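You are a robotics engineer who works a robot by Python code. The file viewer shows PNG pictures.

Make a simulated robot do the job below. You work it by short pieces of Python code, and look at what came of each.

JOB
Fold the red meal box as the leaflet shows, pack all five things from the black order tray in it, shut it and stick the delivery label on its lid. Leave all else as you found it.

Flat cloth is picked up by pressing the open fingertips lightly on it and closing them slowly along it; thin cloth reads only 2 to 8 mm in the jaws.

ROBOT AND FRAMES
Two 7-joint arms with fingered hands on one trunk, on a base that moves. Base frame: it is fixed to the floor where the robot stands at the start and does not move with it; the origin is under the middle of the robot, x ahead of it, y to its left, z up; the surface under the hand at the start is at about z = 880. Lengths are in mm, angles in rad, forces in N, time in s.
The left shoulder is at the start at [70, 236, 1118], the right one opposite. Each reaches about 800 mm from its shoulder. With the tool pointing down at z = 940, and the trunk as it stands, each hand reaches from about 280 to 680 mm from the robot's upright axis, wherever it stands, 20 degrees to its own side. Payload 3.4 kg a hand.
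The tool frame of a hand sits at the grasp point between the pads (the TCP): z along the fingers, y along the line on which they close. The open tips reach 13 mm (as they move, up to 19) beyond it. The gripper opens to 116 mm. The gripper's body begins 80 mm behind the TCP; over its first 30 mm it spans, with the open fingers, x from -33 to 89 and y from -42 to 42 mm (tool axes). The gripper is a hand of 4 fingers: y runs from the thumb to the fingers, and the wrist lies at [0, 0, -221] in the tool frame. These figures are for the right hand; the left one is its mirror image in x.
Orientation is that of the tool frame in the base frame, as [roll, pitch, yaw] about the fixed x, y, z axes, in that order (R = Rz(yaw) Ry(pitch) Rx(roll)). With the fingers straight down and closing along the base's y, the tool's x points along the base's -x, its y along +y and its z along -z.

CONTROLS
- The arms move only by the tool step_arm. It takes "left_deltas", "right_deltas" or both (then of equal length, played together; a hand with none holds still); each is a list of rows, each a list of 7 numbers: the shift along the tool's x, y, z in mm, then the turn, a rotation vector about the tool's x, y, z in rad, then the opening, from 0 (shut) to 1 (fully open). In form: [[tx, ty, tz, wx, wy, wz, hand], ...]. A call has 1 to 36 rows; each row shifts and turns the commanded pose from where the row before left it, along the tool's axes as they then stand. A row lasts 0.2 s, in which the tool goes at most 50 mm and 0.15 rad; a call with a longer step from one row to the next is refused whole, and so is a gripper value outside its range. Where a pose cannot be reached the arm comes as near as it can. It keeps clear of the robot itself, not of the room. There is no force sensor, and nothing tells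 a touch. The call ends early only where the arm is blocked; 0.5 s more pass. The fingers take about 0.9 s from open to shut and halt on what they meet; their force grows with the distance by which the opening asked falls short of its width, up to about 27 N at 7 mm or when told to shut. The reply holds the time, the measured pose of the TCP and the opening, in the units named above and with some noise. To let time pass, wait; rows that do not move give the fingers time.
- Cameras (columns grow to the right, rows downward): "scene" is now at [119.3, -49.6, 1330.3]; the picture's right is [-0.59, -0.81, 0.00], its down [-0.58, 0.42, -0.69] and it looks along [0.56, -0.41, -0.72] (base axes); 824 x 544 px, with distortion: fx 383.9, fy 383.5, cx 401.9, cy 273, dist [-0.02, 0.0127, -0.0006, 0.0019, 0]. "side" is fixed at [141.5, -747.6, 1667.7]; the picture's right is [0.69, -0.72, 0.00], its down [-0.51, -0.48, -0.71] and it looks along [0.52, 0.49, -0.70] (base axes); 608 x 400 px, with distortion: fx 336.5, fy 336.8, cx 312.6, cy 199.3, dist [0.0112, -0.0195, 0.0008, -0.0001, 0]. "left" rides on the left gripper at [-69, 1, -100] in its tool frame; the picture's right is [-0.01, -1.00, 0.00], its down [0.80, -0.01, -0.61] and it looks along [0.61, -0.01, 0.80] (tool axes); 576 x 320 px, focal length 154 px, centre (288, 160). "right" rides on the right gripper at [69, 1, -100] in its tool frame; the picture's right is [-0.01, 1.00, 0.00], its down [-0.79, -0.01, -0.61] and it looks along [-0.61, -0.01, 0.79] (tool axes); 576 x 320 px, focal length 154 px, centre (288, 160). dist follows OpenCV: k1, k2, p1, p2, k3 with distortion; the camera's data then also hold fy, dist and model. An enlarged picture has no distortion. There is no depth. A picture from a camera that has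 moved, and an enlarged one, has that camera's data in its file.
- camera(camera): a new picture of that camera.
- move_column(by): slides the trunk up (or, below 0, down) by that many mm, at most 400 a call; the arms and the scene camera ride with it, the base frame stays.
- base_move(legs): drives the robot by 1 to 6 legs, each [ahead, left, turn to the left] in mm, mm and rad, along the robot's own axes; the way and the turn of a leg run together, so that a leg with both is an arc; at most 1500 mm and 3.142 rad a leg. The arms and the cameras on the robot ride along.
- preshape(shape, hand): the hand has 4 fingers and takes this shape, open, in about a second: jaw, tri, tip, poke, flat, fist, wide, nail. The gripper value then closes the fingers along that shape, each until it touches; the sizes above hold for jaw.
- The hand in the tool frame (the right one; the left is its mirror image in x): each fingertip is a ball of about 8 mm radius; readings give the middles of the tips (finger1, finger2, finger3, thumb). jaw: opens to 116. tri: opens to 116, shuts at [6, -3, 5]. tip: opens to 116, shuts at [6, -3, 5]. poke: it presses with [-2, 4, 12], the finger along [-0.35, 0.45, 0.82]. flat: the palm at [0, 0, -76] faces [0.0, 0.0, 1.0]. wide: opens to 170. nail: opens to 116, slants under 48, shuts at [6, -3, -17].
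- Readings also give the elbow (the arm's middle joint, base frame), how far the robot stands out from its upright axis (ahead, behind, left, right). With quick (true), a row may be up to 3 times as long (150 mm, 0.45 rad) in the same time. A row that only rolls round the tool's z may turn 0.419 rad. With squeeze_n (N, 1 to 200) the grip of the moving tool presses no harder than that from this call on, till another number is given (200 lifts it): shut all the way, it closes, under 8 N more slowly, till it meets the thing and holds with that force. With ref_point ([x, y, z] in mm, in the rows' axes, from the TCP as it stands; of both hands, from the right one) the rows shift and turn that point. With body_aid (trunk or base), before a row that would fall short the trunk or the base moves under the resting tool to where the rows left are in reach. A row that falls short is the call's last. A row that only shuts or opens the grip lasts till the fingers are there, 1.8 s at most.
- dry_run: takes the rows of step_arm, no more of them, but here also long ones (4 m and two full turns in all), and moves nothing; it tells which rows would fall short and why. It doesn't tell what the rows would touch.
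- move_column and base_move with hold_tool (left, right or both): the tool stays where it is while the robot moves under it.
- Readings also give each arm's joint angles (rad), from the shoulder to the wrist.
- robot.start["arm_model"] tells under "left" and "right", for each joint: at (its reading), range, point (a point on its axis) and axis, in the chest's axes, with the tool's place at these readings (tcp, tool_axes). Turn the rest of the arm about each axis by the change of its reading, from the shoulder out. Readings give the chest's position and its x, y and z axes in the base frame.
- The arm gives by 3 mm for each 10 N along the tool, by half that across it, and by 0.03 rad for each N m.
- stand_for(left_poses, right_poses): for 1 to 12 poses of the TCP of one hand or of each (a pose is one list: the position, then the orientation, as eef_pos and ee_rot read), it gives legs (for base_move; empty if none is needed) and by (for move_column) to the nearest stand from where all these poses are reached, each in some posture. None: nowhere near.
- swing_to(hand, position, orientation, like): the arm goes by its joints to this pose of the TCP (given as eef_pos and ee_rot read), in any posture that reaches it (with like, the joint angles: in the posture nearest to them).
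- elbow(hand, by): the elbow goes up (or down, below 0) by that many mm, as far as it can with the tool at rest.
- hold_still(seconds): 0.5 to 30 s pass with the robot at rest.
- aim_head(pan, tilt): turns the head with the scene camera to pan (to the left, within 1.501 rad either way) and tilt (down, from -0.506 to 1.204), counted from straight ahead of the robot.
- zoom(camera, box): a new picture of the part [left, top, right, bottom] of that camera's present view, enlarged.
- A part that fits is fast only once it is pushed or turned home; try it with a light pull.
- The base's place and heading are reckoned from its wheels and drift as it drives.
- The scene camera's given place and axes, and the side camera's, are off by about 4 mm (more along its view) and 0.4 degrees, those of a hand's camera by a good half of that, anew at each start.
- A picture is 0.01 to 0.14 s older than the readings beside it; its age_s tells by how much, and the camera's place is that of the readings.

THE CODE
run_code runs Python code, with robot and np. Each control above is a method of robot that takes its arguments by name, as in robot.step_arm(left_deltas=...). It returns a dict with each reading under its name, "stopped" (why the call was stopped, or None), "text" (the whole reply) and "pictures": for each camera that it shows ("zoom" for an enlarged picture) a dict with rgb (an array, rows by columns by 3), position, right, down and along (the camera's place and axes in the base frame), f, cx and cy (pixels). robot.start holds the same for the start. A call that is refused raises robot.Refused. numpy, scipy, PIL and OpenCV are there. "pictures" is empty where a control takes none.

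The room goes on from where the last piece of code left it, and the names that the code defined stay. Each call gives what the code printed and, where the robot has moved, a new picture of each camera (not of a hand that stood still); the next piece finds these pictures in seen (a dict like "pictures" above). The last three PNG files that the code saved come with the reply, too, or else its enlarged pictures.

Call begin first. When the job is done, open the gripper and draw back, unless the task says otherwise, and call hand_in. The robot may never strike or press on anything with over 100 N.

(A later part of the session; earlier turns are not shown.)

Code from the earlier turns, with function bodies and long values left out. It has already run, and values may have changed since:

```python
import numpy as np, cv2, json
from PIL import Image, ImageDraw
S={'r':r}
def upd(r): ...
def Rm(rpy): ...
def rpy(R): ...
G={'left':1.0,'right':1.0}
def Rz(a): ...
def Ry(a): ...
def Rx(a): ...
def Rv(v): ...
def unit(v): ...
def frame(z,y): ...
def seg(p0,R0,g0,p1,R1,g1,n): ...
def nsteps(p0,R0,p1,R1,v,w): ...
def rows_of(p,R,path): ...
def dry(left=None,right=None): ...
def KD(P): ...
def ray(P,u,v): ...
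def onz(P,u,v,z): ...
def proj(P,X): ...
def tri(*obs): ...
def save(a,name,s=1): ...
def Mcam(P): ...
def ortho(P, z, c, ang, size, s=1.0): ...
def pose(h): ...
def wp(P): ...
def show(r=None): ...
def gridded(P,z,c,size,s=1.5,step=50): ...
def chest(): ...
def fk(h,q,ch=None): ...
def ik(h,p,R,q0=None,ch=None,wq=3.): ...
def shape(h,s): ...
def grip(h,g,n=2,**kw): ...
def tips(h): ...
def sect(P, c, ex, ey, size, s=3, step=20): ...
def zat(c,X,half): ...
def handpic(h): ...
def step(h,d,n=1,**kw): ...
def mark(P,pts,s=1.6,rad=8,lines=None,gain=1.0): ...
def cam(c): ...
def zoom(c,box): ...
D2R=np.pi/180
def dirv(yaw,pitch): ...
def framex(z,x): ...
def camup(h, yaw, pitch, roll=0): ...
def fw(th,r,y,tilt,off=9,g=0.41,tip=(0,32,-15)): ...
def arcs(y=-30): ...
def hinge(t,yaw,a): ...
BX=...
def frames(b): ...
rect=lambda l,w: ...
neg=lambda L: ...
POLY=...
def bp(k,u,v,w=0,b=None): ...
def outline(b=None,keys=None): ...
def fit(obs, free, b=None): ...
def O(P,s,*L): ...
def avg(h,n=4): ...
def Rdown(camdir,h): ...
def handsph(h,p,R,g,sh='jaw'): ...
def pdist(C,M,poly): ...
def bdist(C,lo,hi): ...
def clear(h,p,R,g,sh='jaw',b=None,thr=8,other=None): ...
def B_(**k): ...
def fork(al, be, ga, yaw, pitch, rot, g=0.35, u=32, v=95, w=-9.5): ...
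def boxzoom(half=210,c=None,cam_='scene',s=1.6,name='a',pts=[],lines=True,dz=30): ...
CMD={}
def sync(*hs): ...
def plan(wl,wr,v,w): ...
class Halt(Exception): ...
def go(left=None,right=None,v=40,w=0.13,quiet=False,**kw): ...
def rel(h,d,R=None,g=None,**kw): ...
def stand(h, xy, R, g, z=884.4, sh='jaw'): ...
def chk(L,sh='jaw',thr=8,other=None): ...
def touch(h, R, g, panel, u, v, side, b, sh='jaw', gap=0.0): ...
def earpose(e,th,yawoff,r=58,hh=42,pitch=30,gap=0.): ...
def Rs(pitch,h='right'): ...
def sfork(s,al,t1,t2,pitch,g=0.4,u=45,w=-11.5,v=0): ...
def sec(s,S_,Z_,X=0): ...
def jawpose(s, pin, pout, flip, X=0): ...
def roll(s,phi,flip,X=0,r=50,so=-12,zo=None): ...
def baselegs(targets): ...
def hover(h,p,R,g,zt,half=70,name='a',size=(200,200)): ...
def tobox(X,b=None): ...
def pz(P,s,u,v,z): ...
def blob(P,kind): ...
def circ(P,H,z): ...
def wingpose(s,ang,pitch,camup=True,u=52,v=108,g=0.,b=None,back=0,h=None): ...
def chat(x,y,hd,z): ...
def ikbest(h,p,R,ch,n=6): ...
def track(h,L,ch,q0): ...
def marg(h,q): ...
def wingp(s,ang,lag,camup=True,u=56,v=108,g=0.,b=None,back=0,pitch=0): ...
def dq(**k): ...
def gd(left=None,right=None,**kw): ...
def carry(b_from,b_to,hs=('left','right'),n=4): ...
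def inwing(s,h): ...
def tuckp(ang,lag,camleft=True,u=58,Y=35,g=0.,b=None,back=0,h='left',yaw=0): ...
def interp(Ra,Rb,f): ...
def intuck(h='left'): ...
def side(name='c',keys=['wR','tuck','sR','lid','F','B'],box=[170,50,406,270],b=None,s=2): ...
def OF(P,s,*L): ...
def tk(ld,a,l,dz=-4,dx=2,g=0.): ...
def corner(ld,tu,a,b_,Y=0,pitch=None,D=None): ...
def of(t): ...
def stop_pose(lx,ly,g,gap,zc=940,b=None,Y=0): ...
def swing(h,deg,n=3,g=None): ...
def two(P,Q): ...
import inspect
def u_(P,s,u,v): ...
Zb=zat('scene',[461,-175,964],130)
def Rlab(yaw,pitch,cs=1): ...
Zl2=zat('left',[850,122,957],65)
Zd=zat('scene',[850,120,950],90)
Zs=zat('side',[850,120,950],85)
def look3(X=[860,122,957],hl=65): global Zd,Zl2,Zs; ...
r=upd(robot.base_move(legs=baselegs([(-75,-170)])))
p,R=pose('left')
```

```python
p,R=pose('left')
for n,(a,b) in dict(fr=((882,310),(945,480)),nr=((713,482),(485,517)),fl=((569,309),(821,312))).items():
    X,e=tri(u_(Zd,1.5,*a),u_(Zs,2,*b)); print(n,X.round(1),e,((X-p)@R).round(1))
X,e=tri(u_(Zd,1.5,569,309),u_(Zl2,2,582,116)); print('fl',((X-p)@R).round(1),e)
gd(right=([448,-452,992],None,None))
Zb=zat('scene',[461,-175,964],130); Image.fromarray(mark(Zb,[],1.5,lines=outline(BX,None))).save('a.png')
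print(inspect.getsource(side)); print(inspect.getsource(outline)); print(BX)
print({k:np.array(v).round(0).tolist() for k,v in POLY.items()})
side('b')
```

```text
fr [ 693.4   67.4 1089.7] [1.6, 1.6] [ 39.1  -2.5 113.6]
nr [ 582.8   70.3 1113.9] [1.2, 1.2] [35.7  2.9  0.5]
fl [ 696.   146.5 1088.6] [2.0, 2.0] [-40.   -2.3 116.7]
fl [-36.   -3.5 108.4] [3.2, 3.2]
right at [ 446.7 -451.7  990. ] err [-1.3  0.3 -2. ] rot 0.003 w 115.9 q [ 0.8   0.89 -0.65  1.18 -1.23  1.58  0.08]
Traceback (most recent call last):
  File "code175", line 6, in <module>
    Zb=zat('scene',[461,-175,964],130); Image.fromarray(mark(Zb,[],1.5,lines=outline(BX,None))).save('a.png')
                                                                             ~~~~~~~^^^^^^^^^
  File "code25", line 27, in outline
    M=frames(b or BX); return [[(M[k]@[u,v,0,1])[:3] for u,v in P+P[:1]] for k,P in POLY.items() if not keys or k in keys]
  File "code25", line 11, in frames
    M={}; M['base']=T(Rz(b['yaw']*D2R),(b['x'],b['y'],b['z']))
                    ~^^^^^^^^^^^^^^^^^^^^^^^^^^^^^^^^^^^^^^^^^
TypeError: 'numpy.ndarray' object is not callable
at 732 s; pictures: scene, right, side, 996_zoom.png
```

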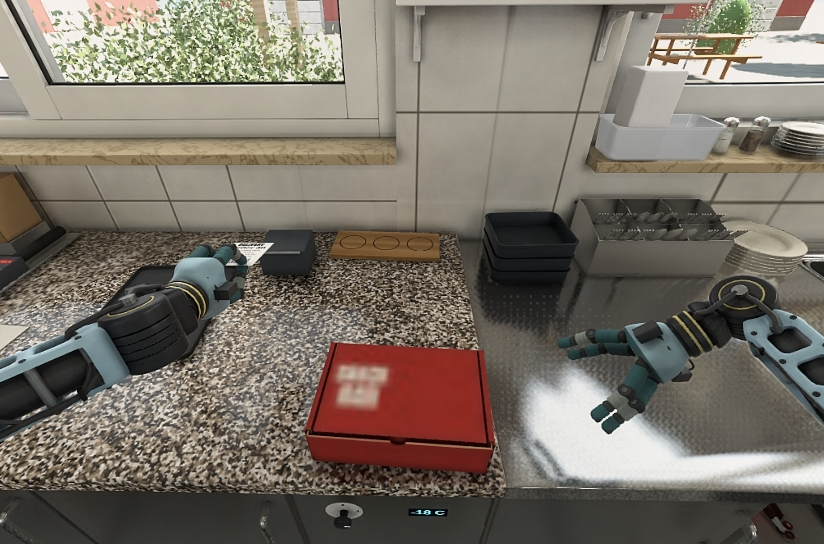

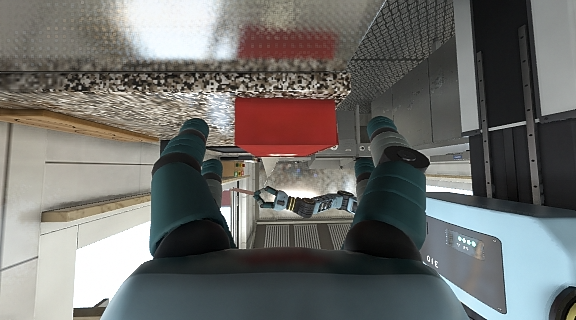

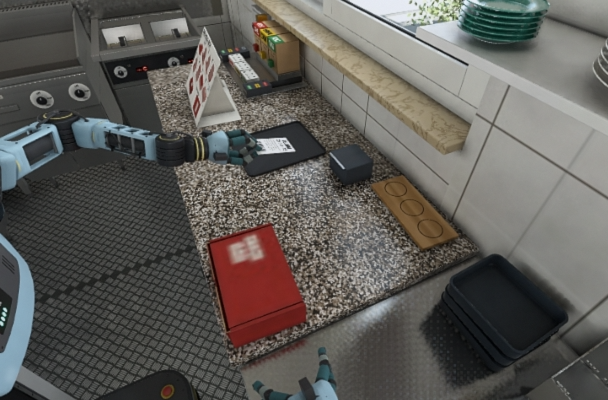

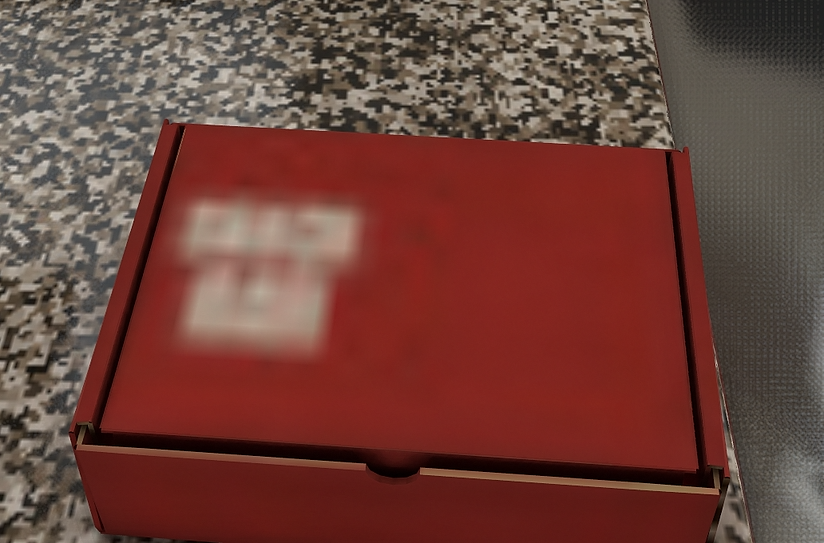

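```python
def T(R=None,p=(0,0,0)):
    M=np.eye(4)
    if R is not None: M[:3,:3]=R
    M[:3,3]=p; return M
Image.fromarray(mark(Zb,[],1.5,lines=outline(BX,None))).save('a.png')
print(BX)
print({k:np.array(v).round(0).tolist() for k,v in POLY.items()})
side('b')
print([pz(Zb,1,u,v,964).round(1) for u,v in [(185,125),(666,152),(697,470),(100,431)]], 'logo', [pz(Zb,1,u,v,964).round(1) for u,v in [(365,210),(360,255)]])
```

```text
{'x': 460.9002098378162, 'y': -174.74209244024166, 'yaw': -4.5, 'F': 85.15792903049274, 'B': 89, 'lid': 90, 'tuck': 90, 'wL': 95, 'wR': 94, 'eFL': 87, 'eFR': 87, 'eBL': 87, 'eBR': 85, 'sL': 90, 'sR': 90, 'tL': 90, 'tR': 90, 'iL': 90, 'iR': 90, 'z': 882.3}
{'base': [[-88.0, -133.0], [88.0, -133.0], [88.0, 133.0], [-88.0, 133.0]], 'F': [[0.0, -131.0], [81.0, -131.0], [81.0, 131.0], [0.0, 131.0]], 'B': [[0.0, -131.0], [81.0, -131.0], [81.0, 131.0], [0.0, 131.0]], 'eFL': [[0, 3], [82, 3], [82, 63], [56, 76], [0, 79]], 'eFR': [[0, -3], [82, -3], [82, -63], [56, -76], [0, -79]], 'eBL': [[0, -3], [82, -3], [82, -63], [56, -76], [0, -79]], 'eBR': [[0, 3], [82, 3], [82, 63], [56, 76], [0, 79]], 'lid': [[0.0, -124.0], [173.0, -124.0], [173.0, 124.0], [0.0, 124.0]], 'tuck': [[0, -118], [60, -118], [71, -113], [75, -102], [75, 102], [71, 113], [60, 118], [0, 118]], 'wL': [[0, -3], [20, -9], [38, -24], [55, -48], [72, -76], [72, -137], [0, -163]], 'wR': [[0, 3], [20, 9], [38, 24], [55, 48], [72, 76], [72, 137], [0, 163]], 'sL': [[0, -88], [82, -88], [82, 88], [0, 88]], 'sR': [[0, -88], [82, -88], [82, 88], [0, 88]], 'tL': [[0, -85], [6, -85], [6, 85], [0, 85]], 'tR': [[0, -85], [6, -85], [6, 85], [0, 85]], 'iL': [[0, -83], [80, -83], [80, 83], [0, 83]], 'iR': [[0, -83], [80, -83], [80, 83], [0, 83]]}
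[array([554.7, -56.8, 964. ]), array([ 533.4, -303.6,  964. ]), array([ 362.3, -287.2,  964. ]), array([381.9, -43.5, 964. ])] logo [array([ 497.3, -151.3,  964. ]), array([ 470.5, -149.3,  964. ])]
at 732 s; pictures: a.png, b.png
```

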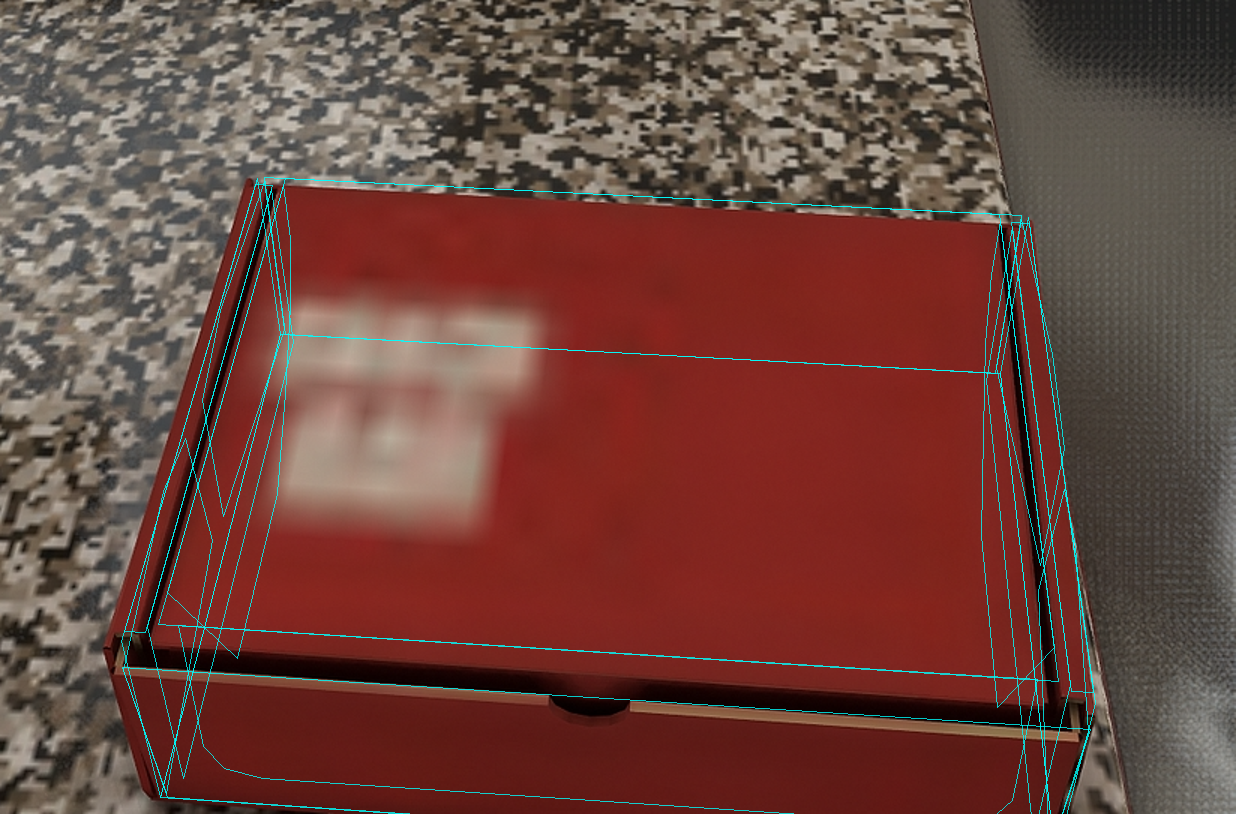

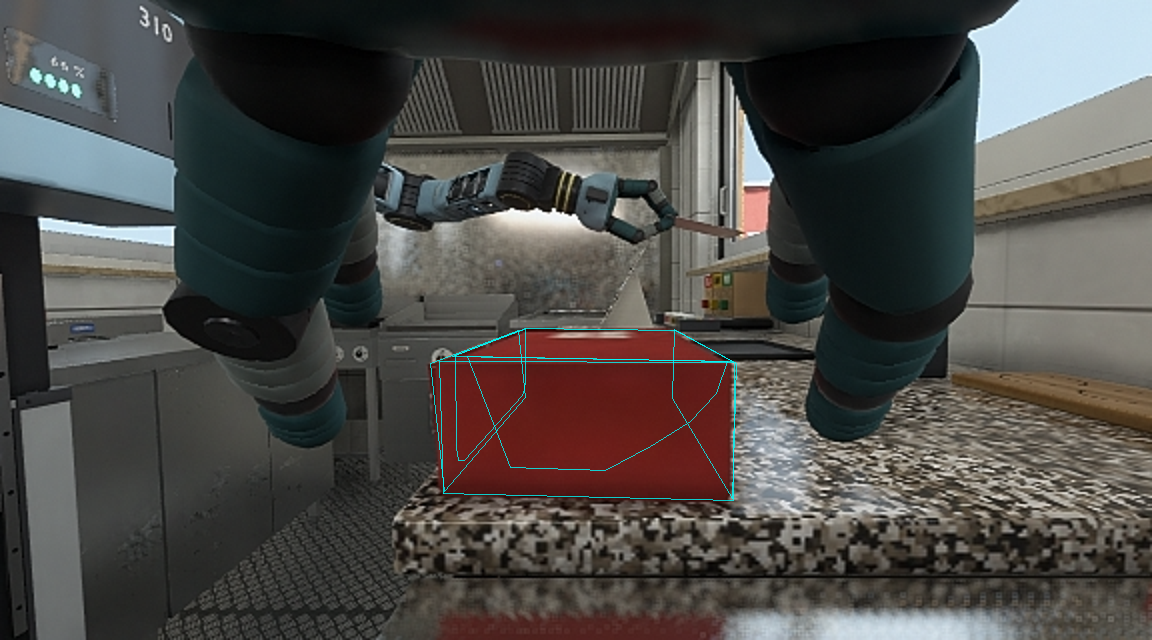

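```python
BX.update(x=459.5,y=-173.2,yaw=-4.6,lid=90.5)
YW=-4.6
def boxpt(X,Y,z): return np.r_[np.array([BX['x'],BX['y']])+Rz(YW*D2R)[:2,:2]@[X,Y],z]
FAR=np.array([0,-5,107.5])
def labpose(th,dz=0,X=58,Y=-22):
    R=Rlab(YW,th); return boxpt(X,Y,964.5+dz)-R@FAR,R
for th in (20,24,28,32):
    p_,R_=labpose(th); print(th,p_.round(1),clear('left',p_,R_,0.0,thr=25),'|',clear('left',p_,R_,0.1,thr=25))
p1,R1=labpose(26,50); p2,R2=labpose(26,0)
print(dq(left=[([520,-50,1100],Rlab(0,22),0),(p1,R1,0),(p2,R2,0),(p2+[-30,0,-10],Rlab(YW,45),0.3)]))
q=np.array(S['r']['left_joint angles'])
for p_,R_ in [([520,-50,1100],Rlab(0,22)),(p1,R1),(p2,R2),(p2+[-30,0,-10],Rlab(YW,45))]:
    q,e=ik('left',np.array(p_,float),R_,q,wq=1.); print(round(e,1),q.round(2),fk('left',q,chest())[2][3].round())
```

```text
20 [ 413.2 -191.5  996.6] F:fin-+ 0, lid:fin++ 1, tuck:fin++ 1 | F:fin++ -2, lid:fin-+ -1, tuck:fin++ -1
24 [ 415.6 -191.7 1003.7] F:fin-+ 11, lid:fin++ 11, tuck:fin++ 11 | F:fin-+ 8, lid:fin-+ 8, tuck:fin-+ 8
28 [ 418.6 -192.  1010.6] F:fin++ 22, lid:fin-+ 20, tuck:fin-+ 20 | F:fin-+ 19, lid:fin++ 18, tuck:fin++ 18
32 [ 422.  -192.3 1017.2]  | 
every row is in reach
0.0 [ 1.12  0.75 -1.3   2.09  0.12 -1.35 -1.79] [ 203.  232. 1156.]
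0.0 [ 1.05  0.33 -1.47  2.09 -0.02 -1.7  -1.7 ] [ 236.  126. 1114.]
0.0 [ 0.99  0.34 -1.56  2.02 -0.12 -1.62 -1.63] [ 225.  129. 1097.]
0.0 [ 0.97  0.3  -1.39  2.05  0.25 -1.73 -1.75] [ 227.  120. 1096.]
at 732 s; pictures: scene, side
```

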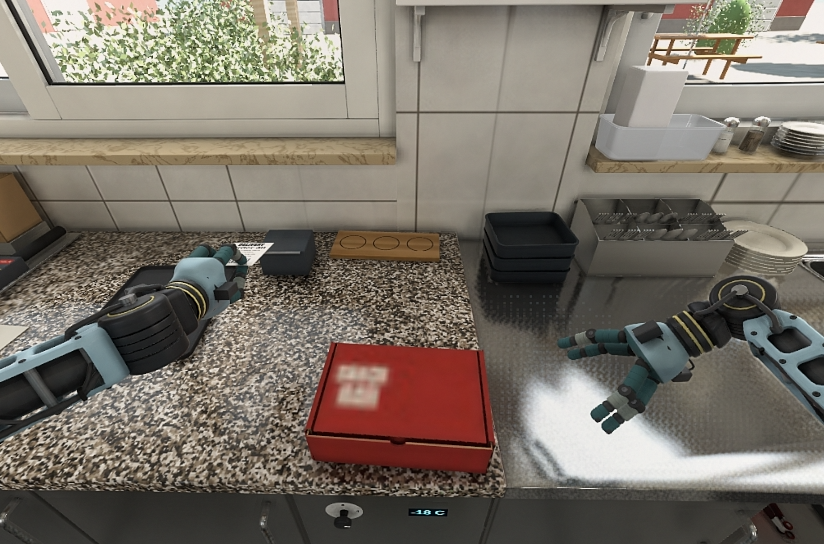

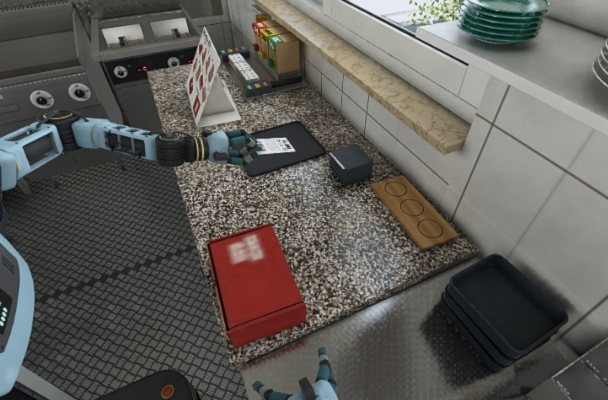

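```python
p1,R1=labpose(26,60); p2,R2=labpose(26,15)
gd(left=[([520,-50,1100],Rlab(0,22),0),(p1,R1,0)],v=25)
go(left=(p2,R2,0),v=10)
def tgt(X=0,Y=-22,z=964.5): return [[boxpt(X+a,Y+b,z) for a,b in [(57,38),(57,-38),(-57,-38),(-57,38),(57,38)]]]
def look4(hb=[215,105,355,185]):
    global Zd,Zs,Zr
    Zd=zat('scene',[465,-185,975],115); Image.fromarray(mark(Zd,[],1.5,lines=tgt())).save('a.png')
    Zs=zat('side',[455,-185,975],110); Image.fromarray(mark(Zs,[],2,lines=tgt())).save('b.png')
    Zr=zoom('right',hb); save(mark(Zr,[],2.2,lines=tgt())[::-1,::-1],'c')
look4()
```

```text
left at [ 417.1 -194.7 1066.8] err [ 0.1 -2.9 -0.3] rot 0.001 w 0.1 q [ 1.05  0.33 -1.44  2.12 -0.02 -1.72 -1.73]
left at [ 418.6 -193.5 1021.6] err [ 1.6 -1.6 -0.5] rot 0.001 w 0.1 q [ 1.    0.34 -1.52  2.06 -0.1  -1.65 -1.66]
at 738 s; pictures: scene, left, side, a.png, b.png, c.png
```

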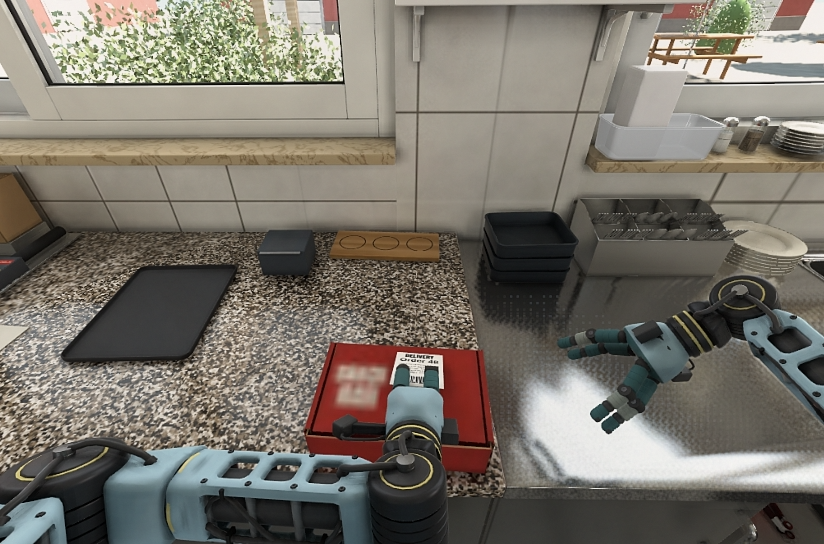

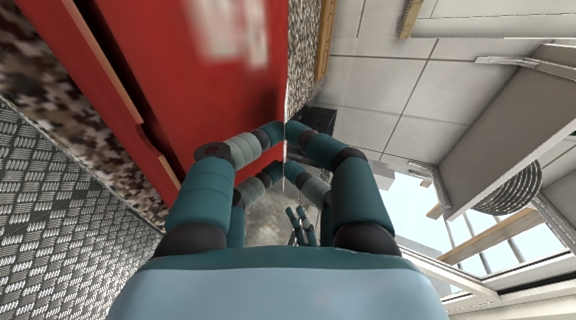

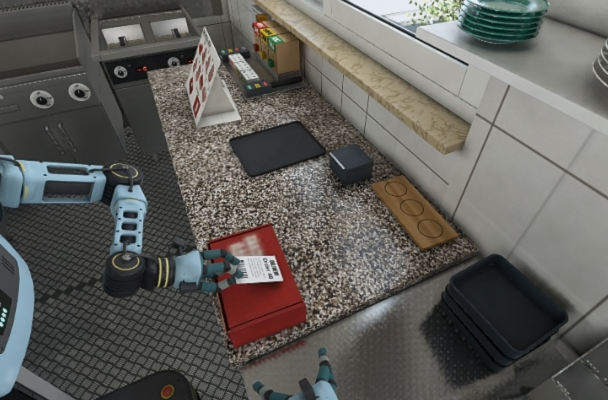

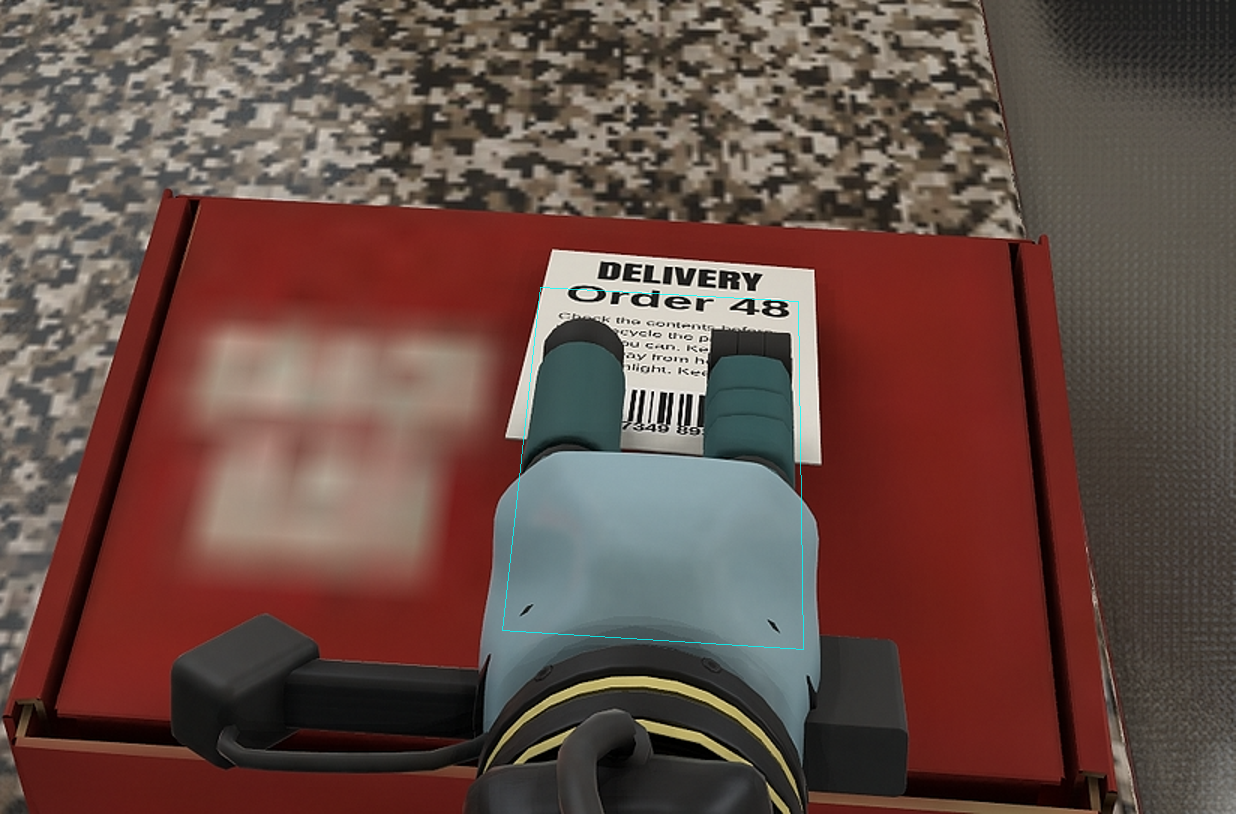

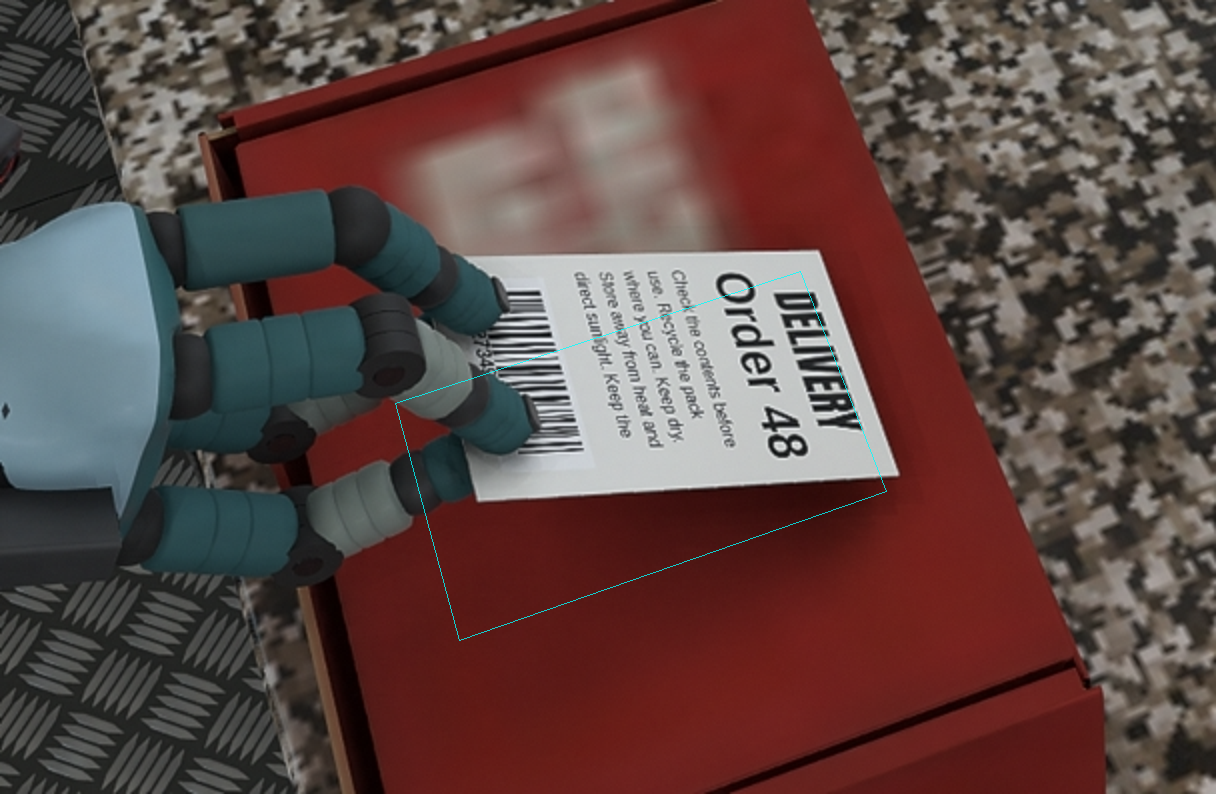

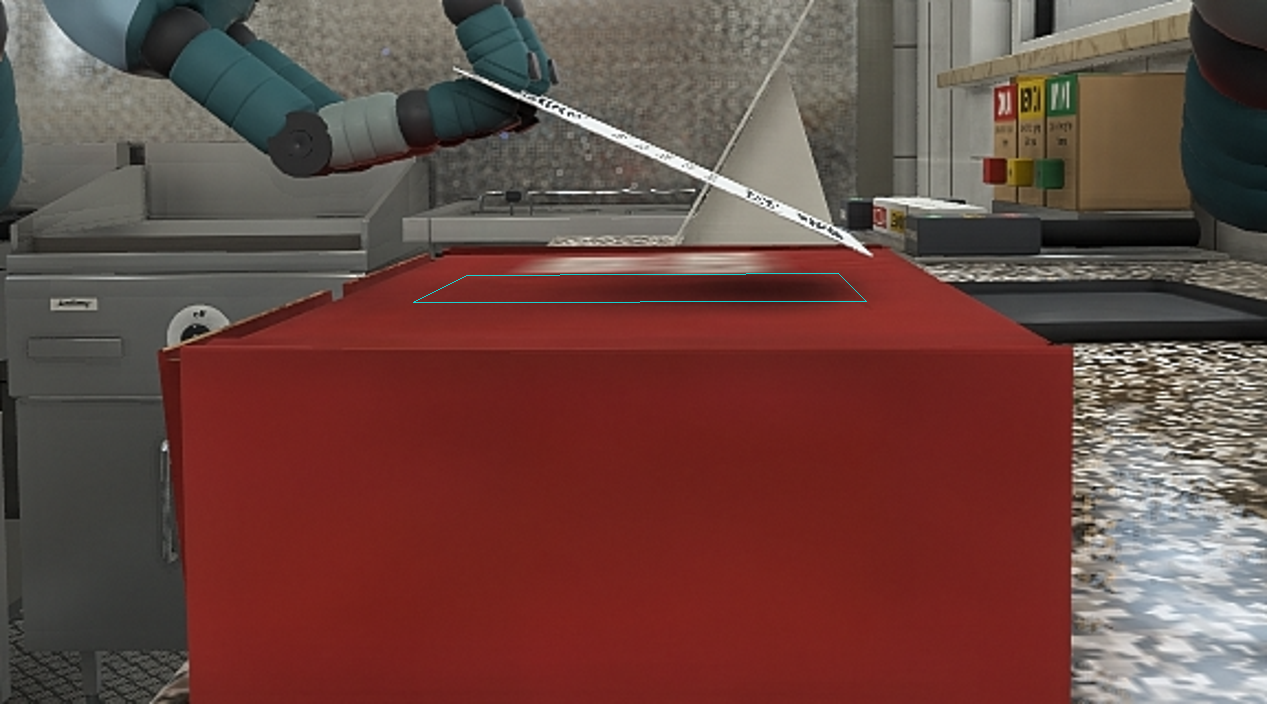

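```python
p2,R2=labpose(26,2.0,X=57,Y=-20)
go(left=(p2,R2,0),v=3)
print(tips('left').round(1))
look4()
def lowpose(th,al,g,ds=0,X=58,Y=-20,s0=104.5):
    s=s0+8*((th-26)+(23.5-al))*D2R+ds; a=al*D2R
    C=boxpt(X-s*np.cos(a)-8*np.sin(a),Y,964.5+s*np.sin(a)-8*np.cos(a)); R=Rlab(YW,th)
    return C-R@np.array([0,8+58*g,5]),R,g
for w_ in [(26,23.5,0),(27,22.5,.07),(34,18.5,.15),(43,14.5,.22),(56,11.5,.3),(56,11.5,.3,25)]:
    L_=lowpose(*w_); print(w_,L_[0].round(1),clear('left',*L_,thr=20))
print(dq(left=[lowpose(*w_) for w_ in [(27,22.5,.07),(34,18.5,.15),(43,14.5,.22),(56,11.5,.3),(56,11.5,.3,25)]]))
```

```text
left at [ 416.5 -190.4 1009. ] err [ 0.3 -0.6 -0.1] rot 0.001 w 0.1 q [ 0.98  0.35 -1.54  2.05 -0.13 -1.62 -1.64]
[[ 418.7 -172.  1003.3]
 [ 414.7 -209.4 1001.9]
 [ 419.3 -210.7 1011.8]
 [ 425.3 -171.9 1012.9]]
(26, 23.5, 0) [ 416.  -189.8 1008.2] F:fin-+ 17, lid:fin++ 17, tuck:fin++ 17
(27, 22.5, 0.07) [ 417.2 -189.9 1010.2] F:fin-+ 18, lid:fin++ 18, tuck:fin++ 18
(34, 18.5, 0.15) [ 417.9 -189.9 1007.3] lid:tip++ 17, tuck:fin++ 18
(43, 14.5, 0.22) [ 419.8 -190.1 1002.4] lid:tip++ 10, tuck:fin-+ 18
(56, 11.5, 0.3) [ 424.5 -190.5  997. ] lid:tip++ 5, tuck:fin++ 19
(56, 11.5, 0.3, 25) [ 400.1 -188.5 1002. ] F:fin-+ 18, lid:tip++ 10, tuck:tip-+ 11
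every row is in reach
at 739 s; pictures: scene, left, side, a.png, b.png, c.png
```

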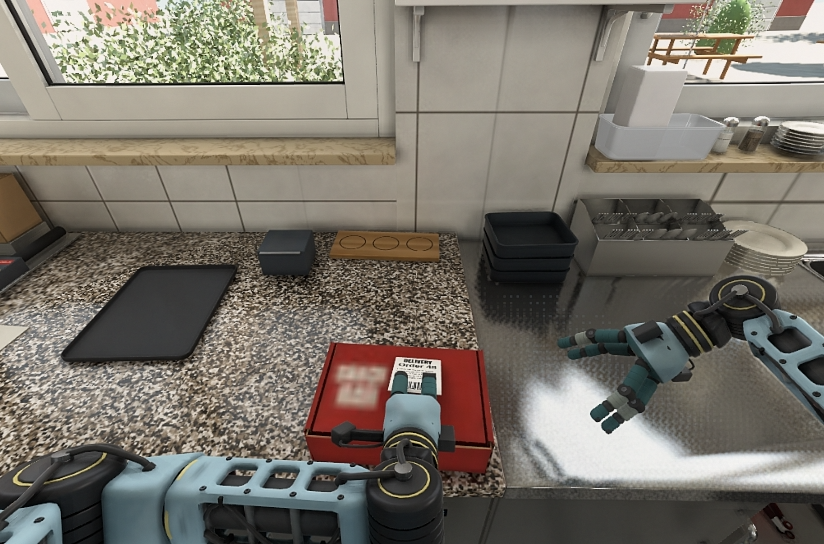

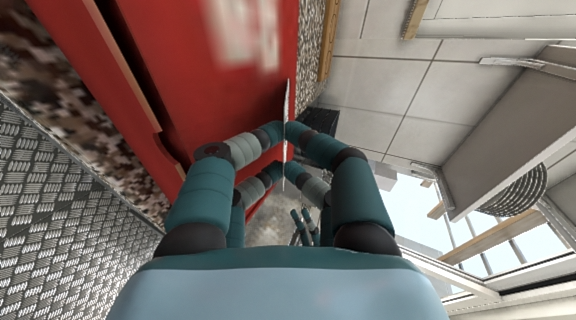

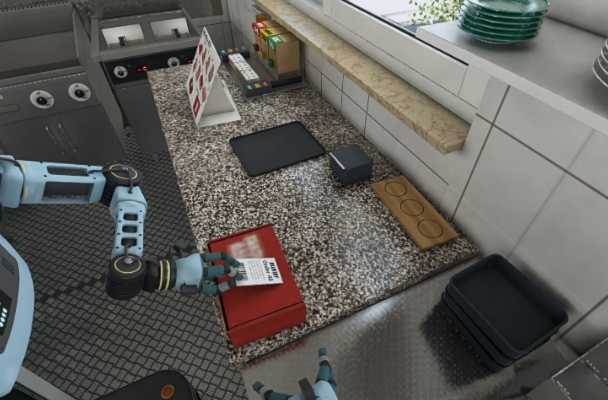

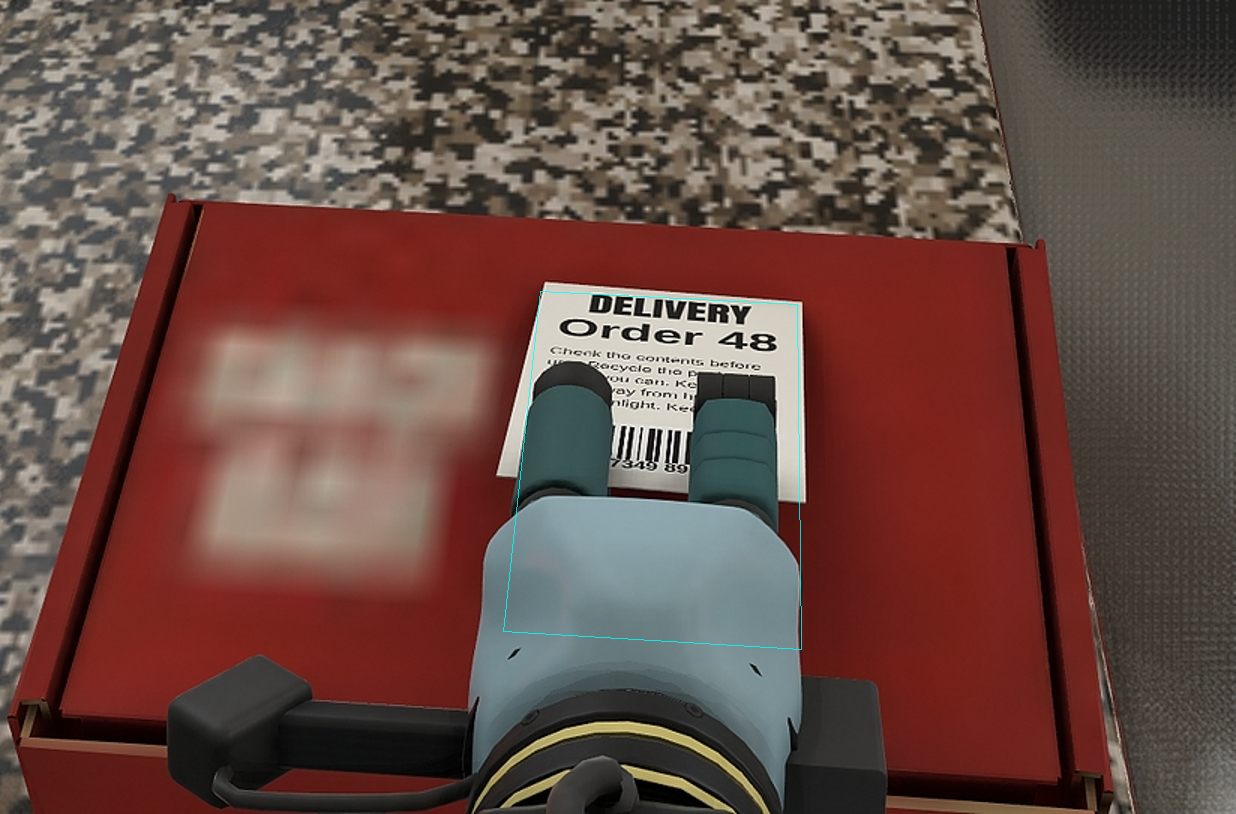

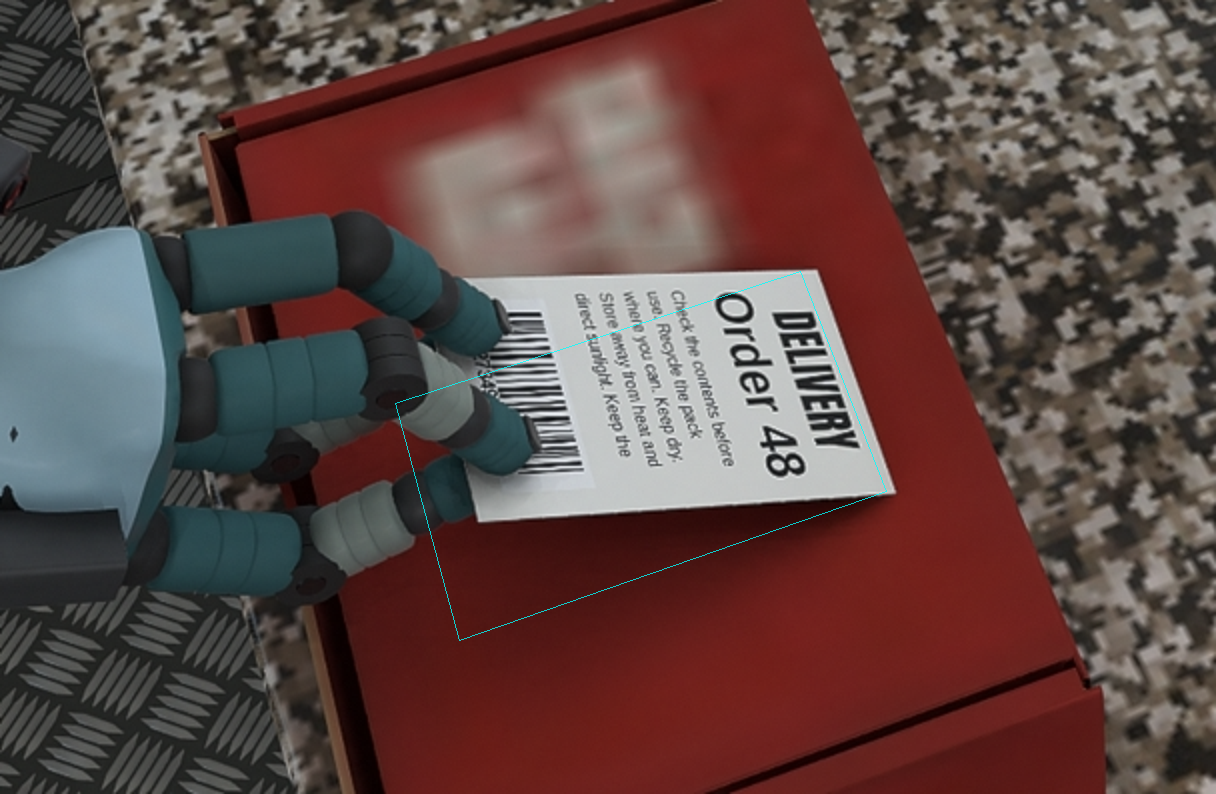

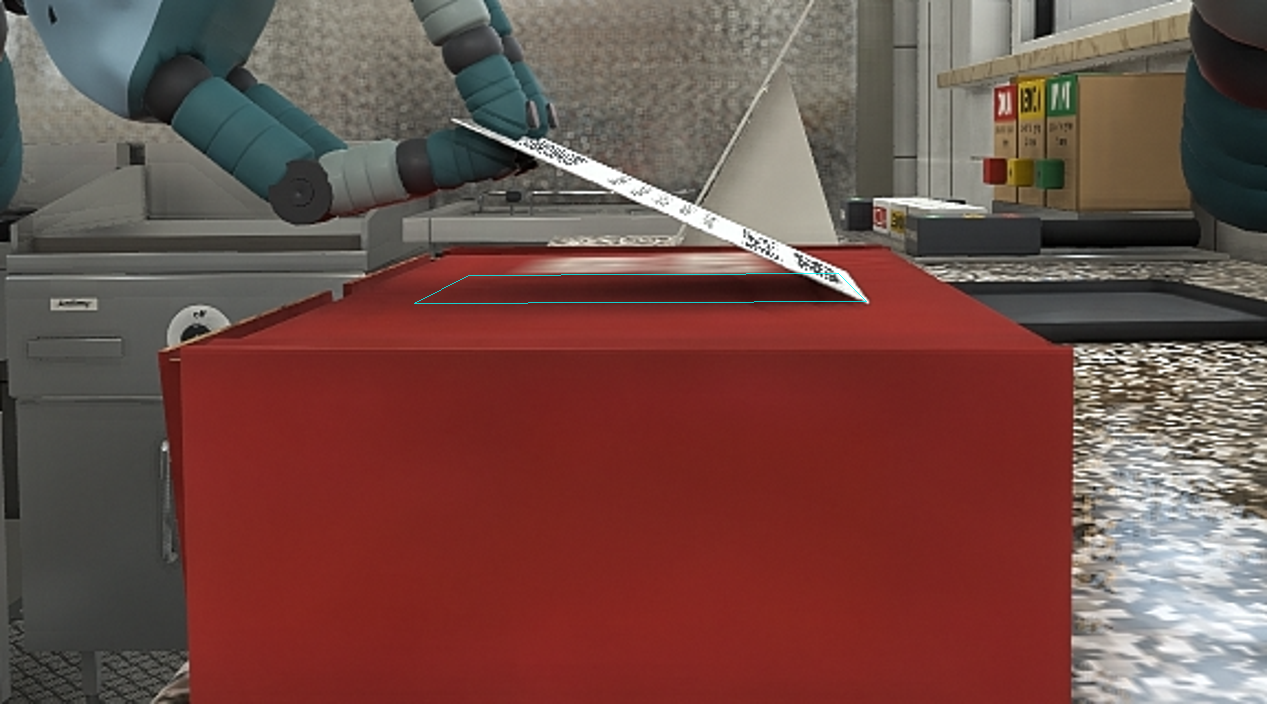

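```python
grip('left',0.035,2); grip('left',0.07,2)
go(left=[lowpose(27,22.5,.07),lowpose(34,18.5,.15)],v=3,w=0.03)
print(tips('left').round(1))
look4()
```

```text
left at [ 418.2 -191.3 1006.7] err [ 0.3 -1.4 -0.6] rot 0.006 w 17.2 q [ 0.99  0.35 -1.45  2.04  0.05 -1.63 -1.71]
[[ 414.6 -171.9  989.9]
 [ 411.1 -210.   989.9]
 [ 430.5 -211.8 1017.8]
 [ 432.7 -173.8 1018.3]]
at 742 s; pictures: scene, left, side, a.png, b.png, c.png
```

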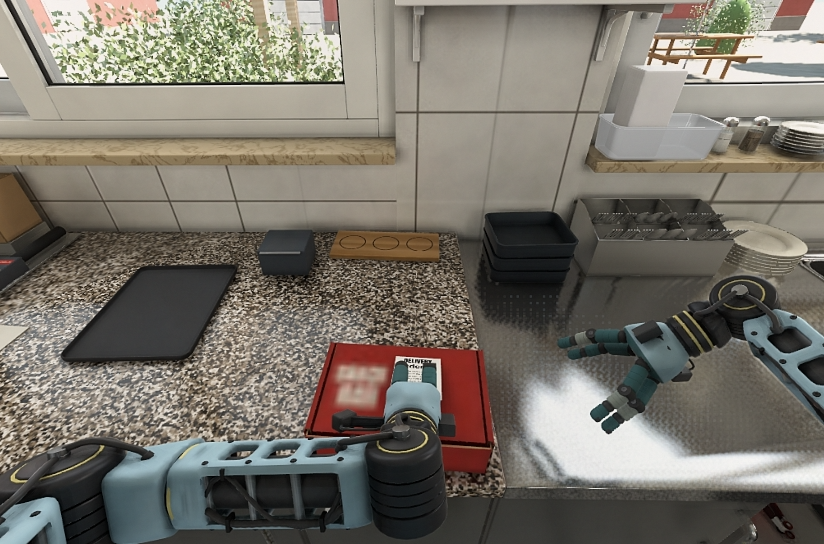

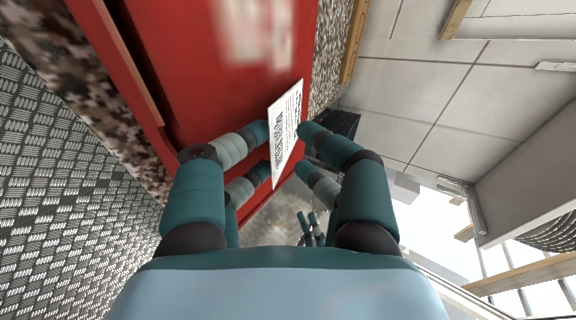

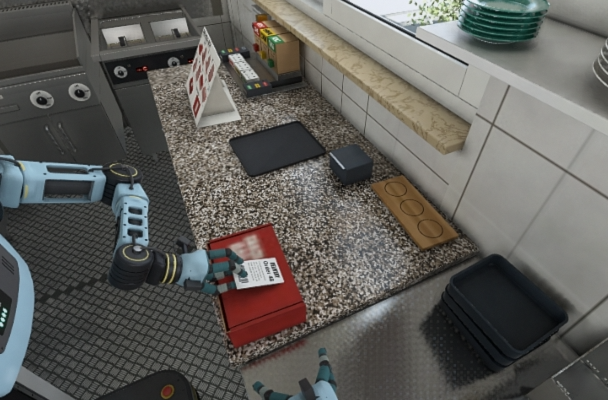

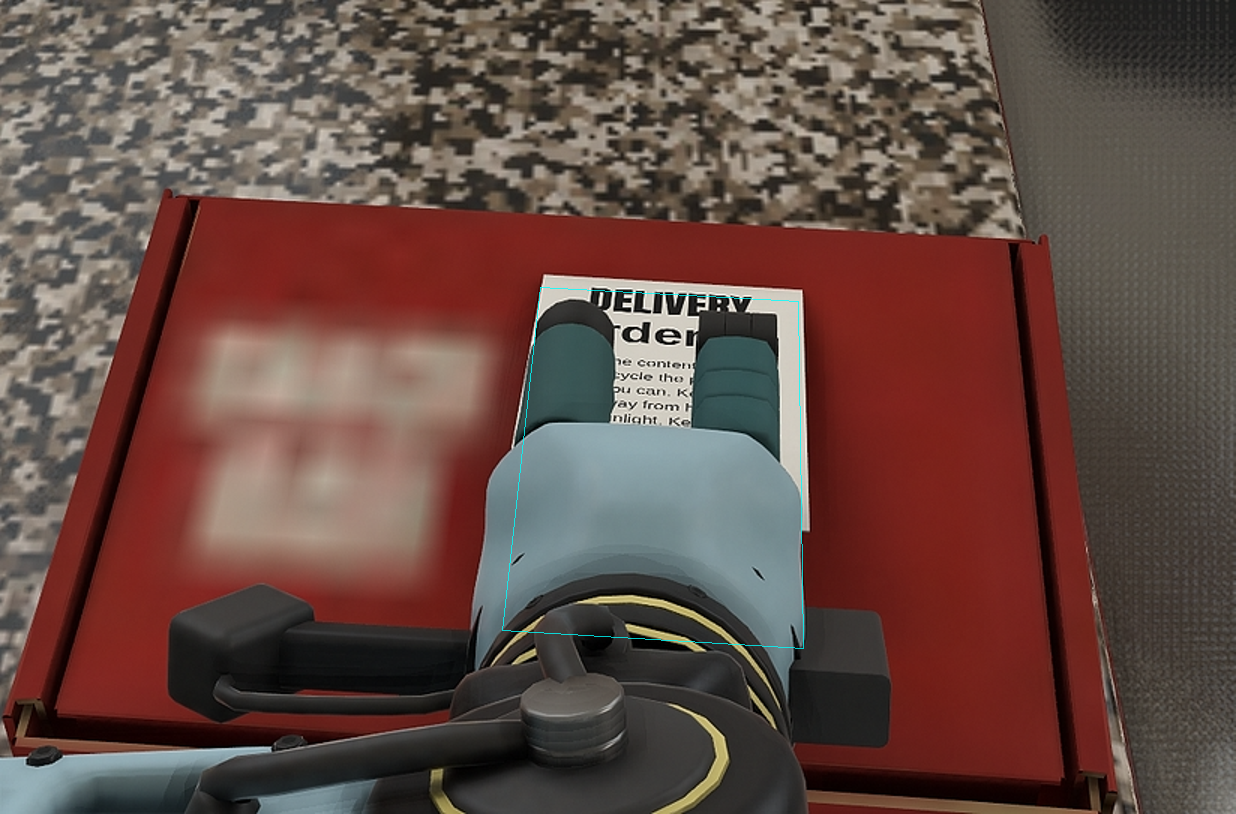

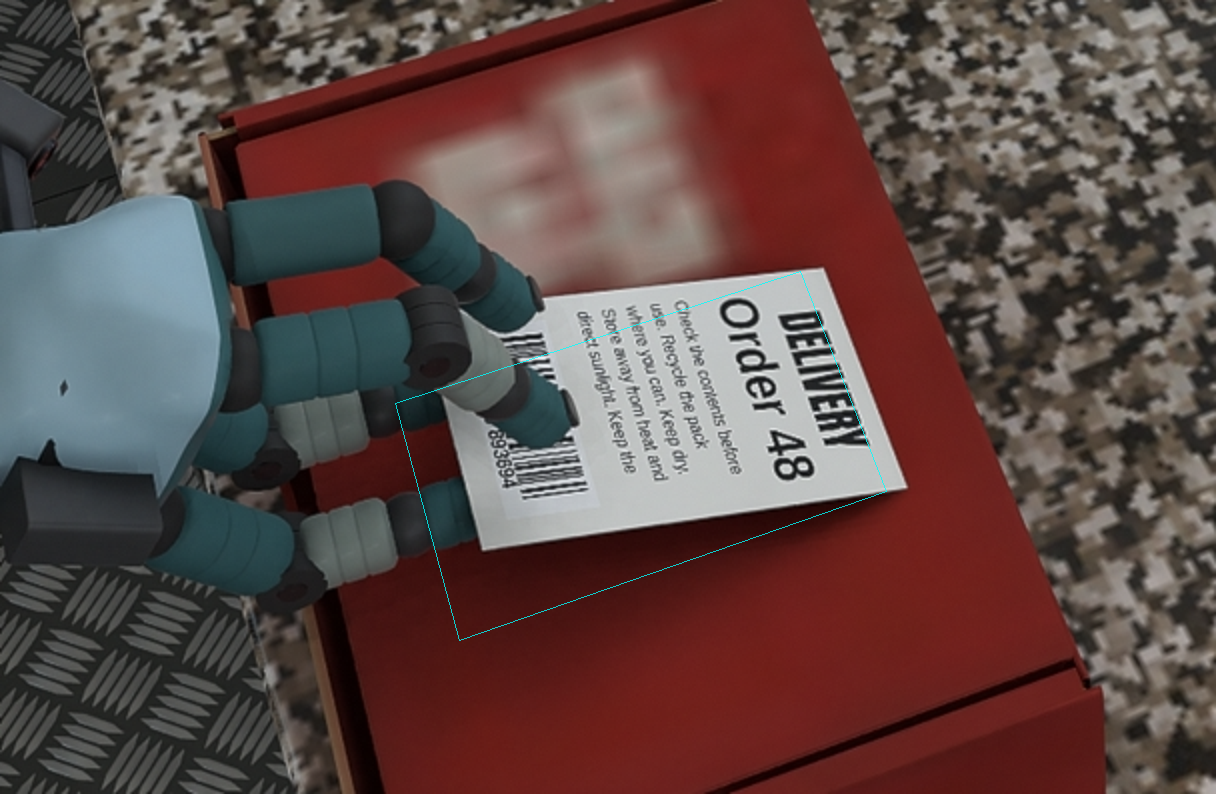

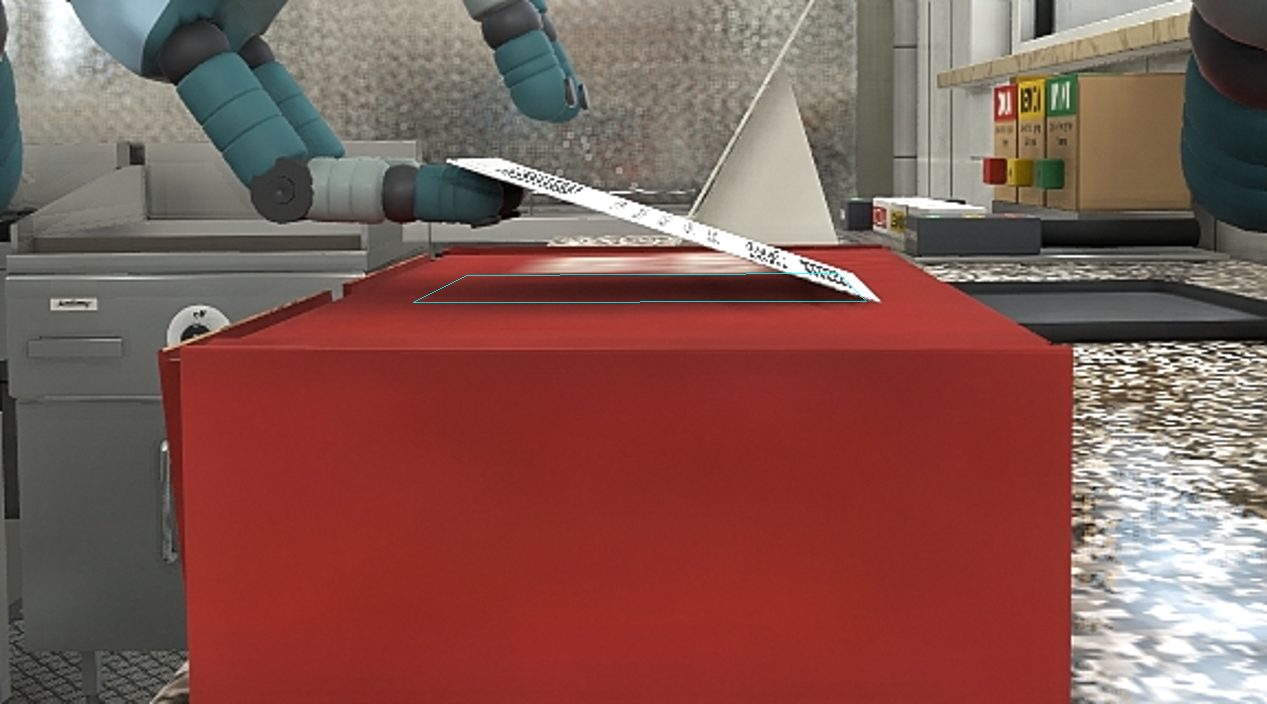

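```python
go(left=[lowpose(43,14.5,.22,1),lowpose(56,11.8,.3,2)],v=3,w=0.035)
print(tips('left').round(1))
look4()
```

```text
left at [ 424.  -191.6  997.2] err [ 1.3 -1.3 -0.8] rot 0.004 w 32.5 q [ 1.02  0.27 -1.25  1.87  0.5  -1.7  -1.89]
[[ 408.2 -171.3  979. ]
 [ 405.3 -209.4  979. ]
 [ 445.9 -212.8 1006.6]
 [ 448.8 -174.8 1006.6]]
at 745 s; pictures: scene, left, side, a.png, b.png, c.png
```

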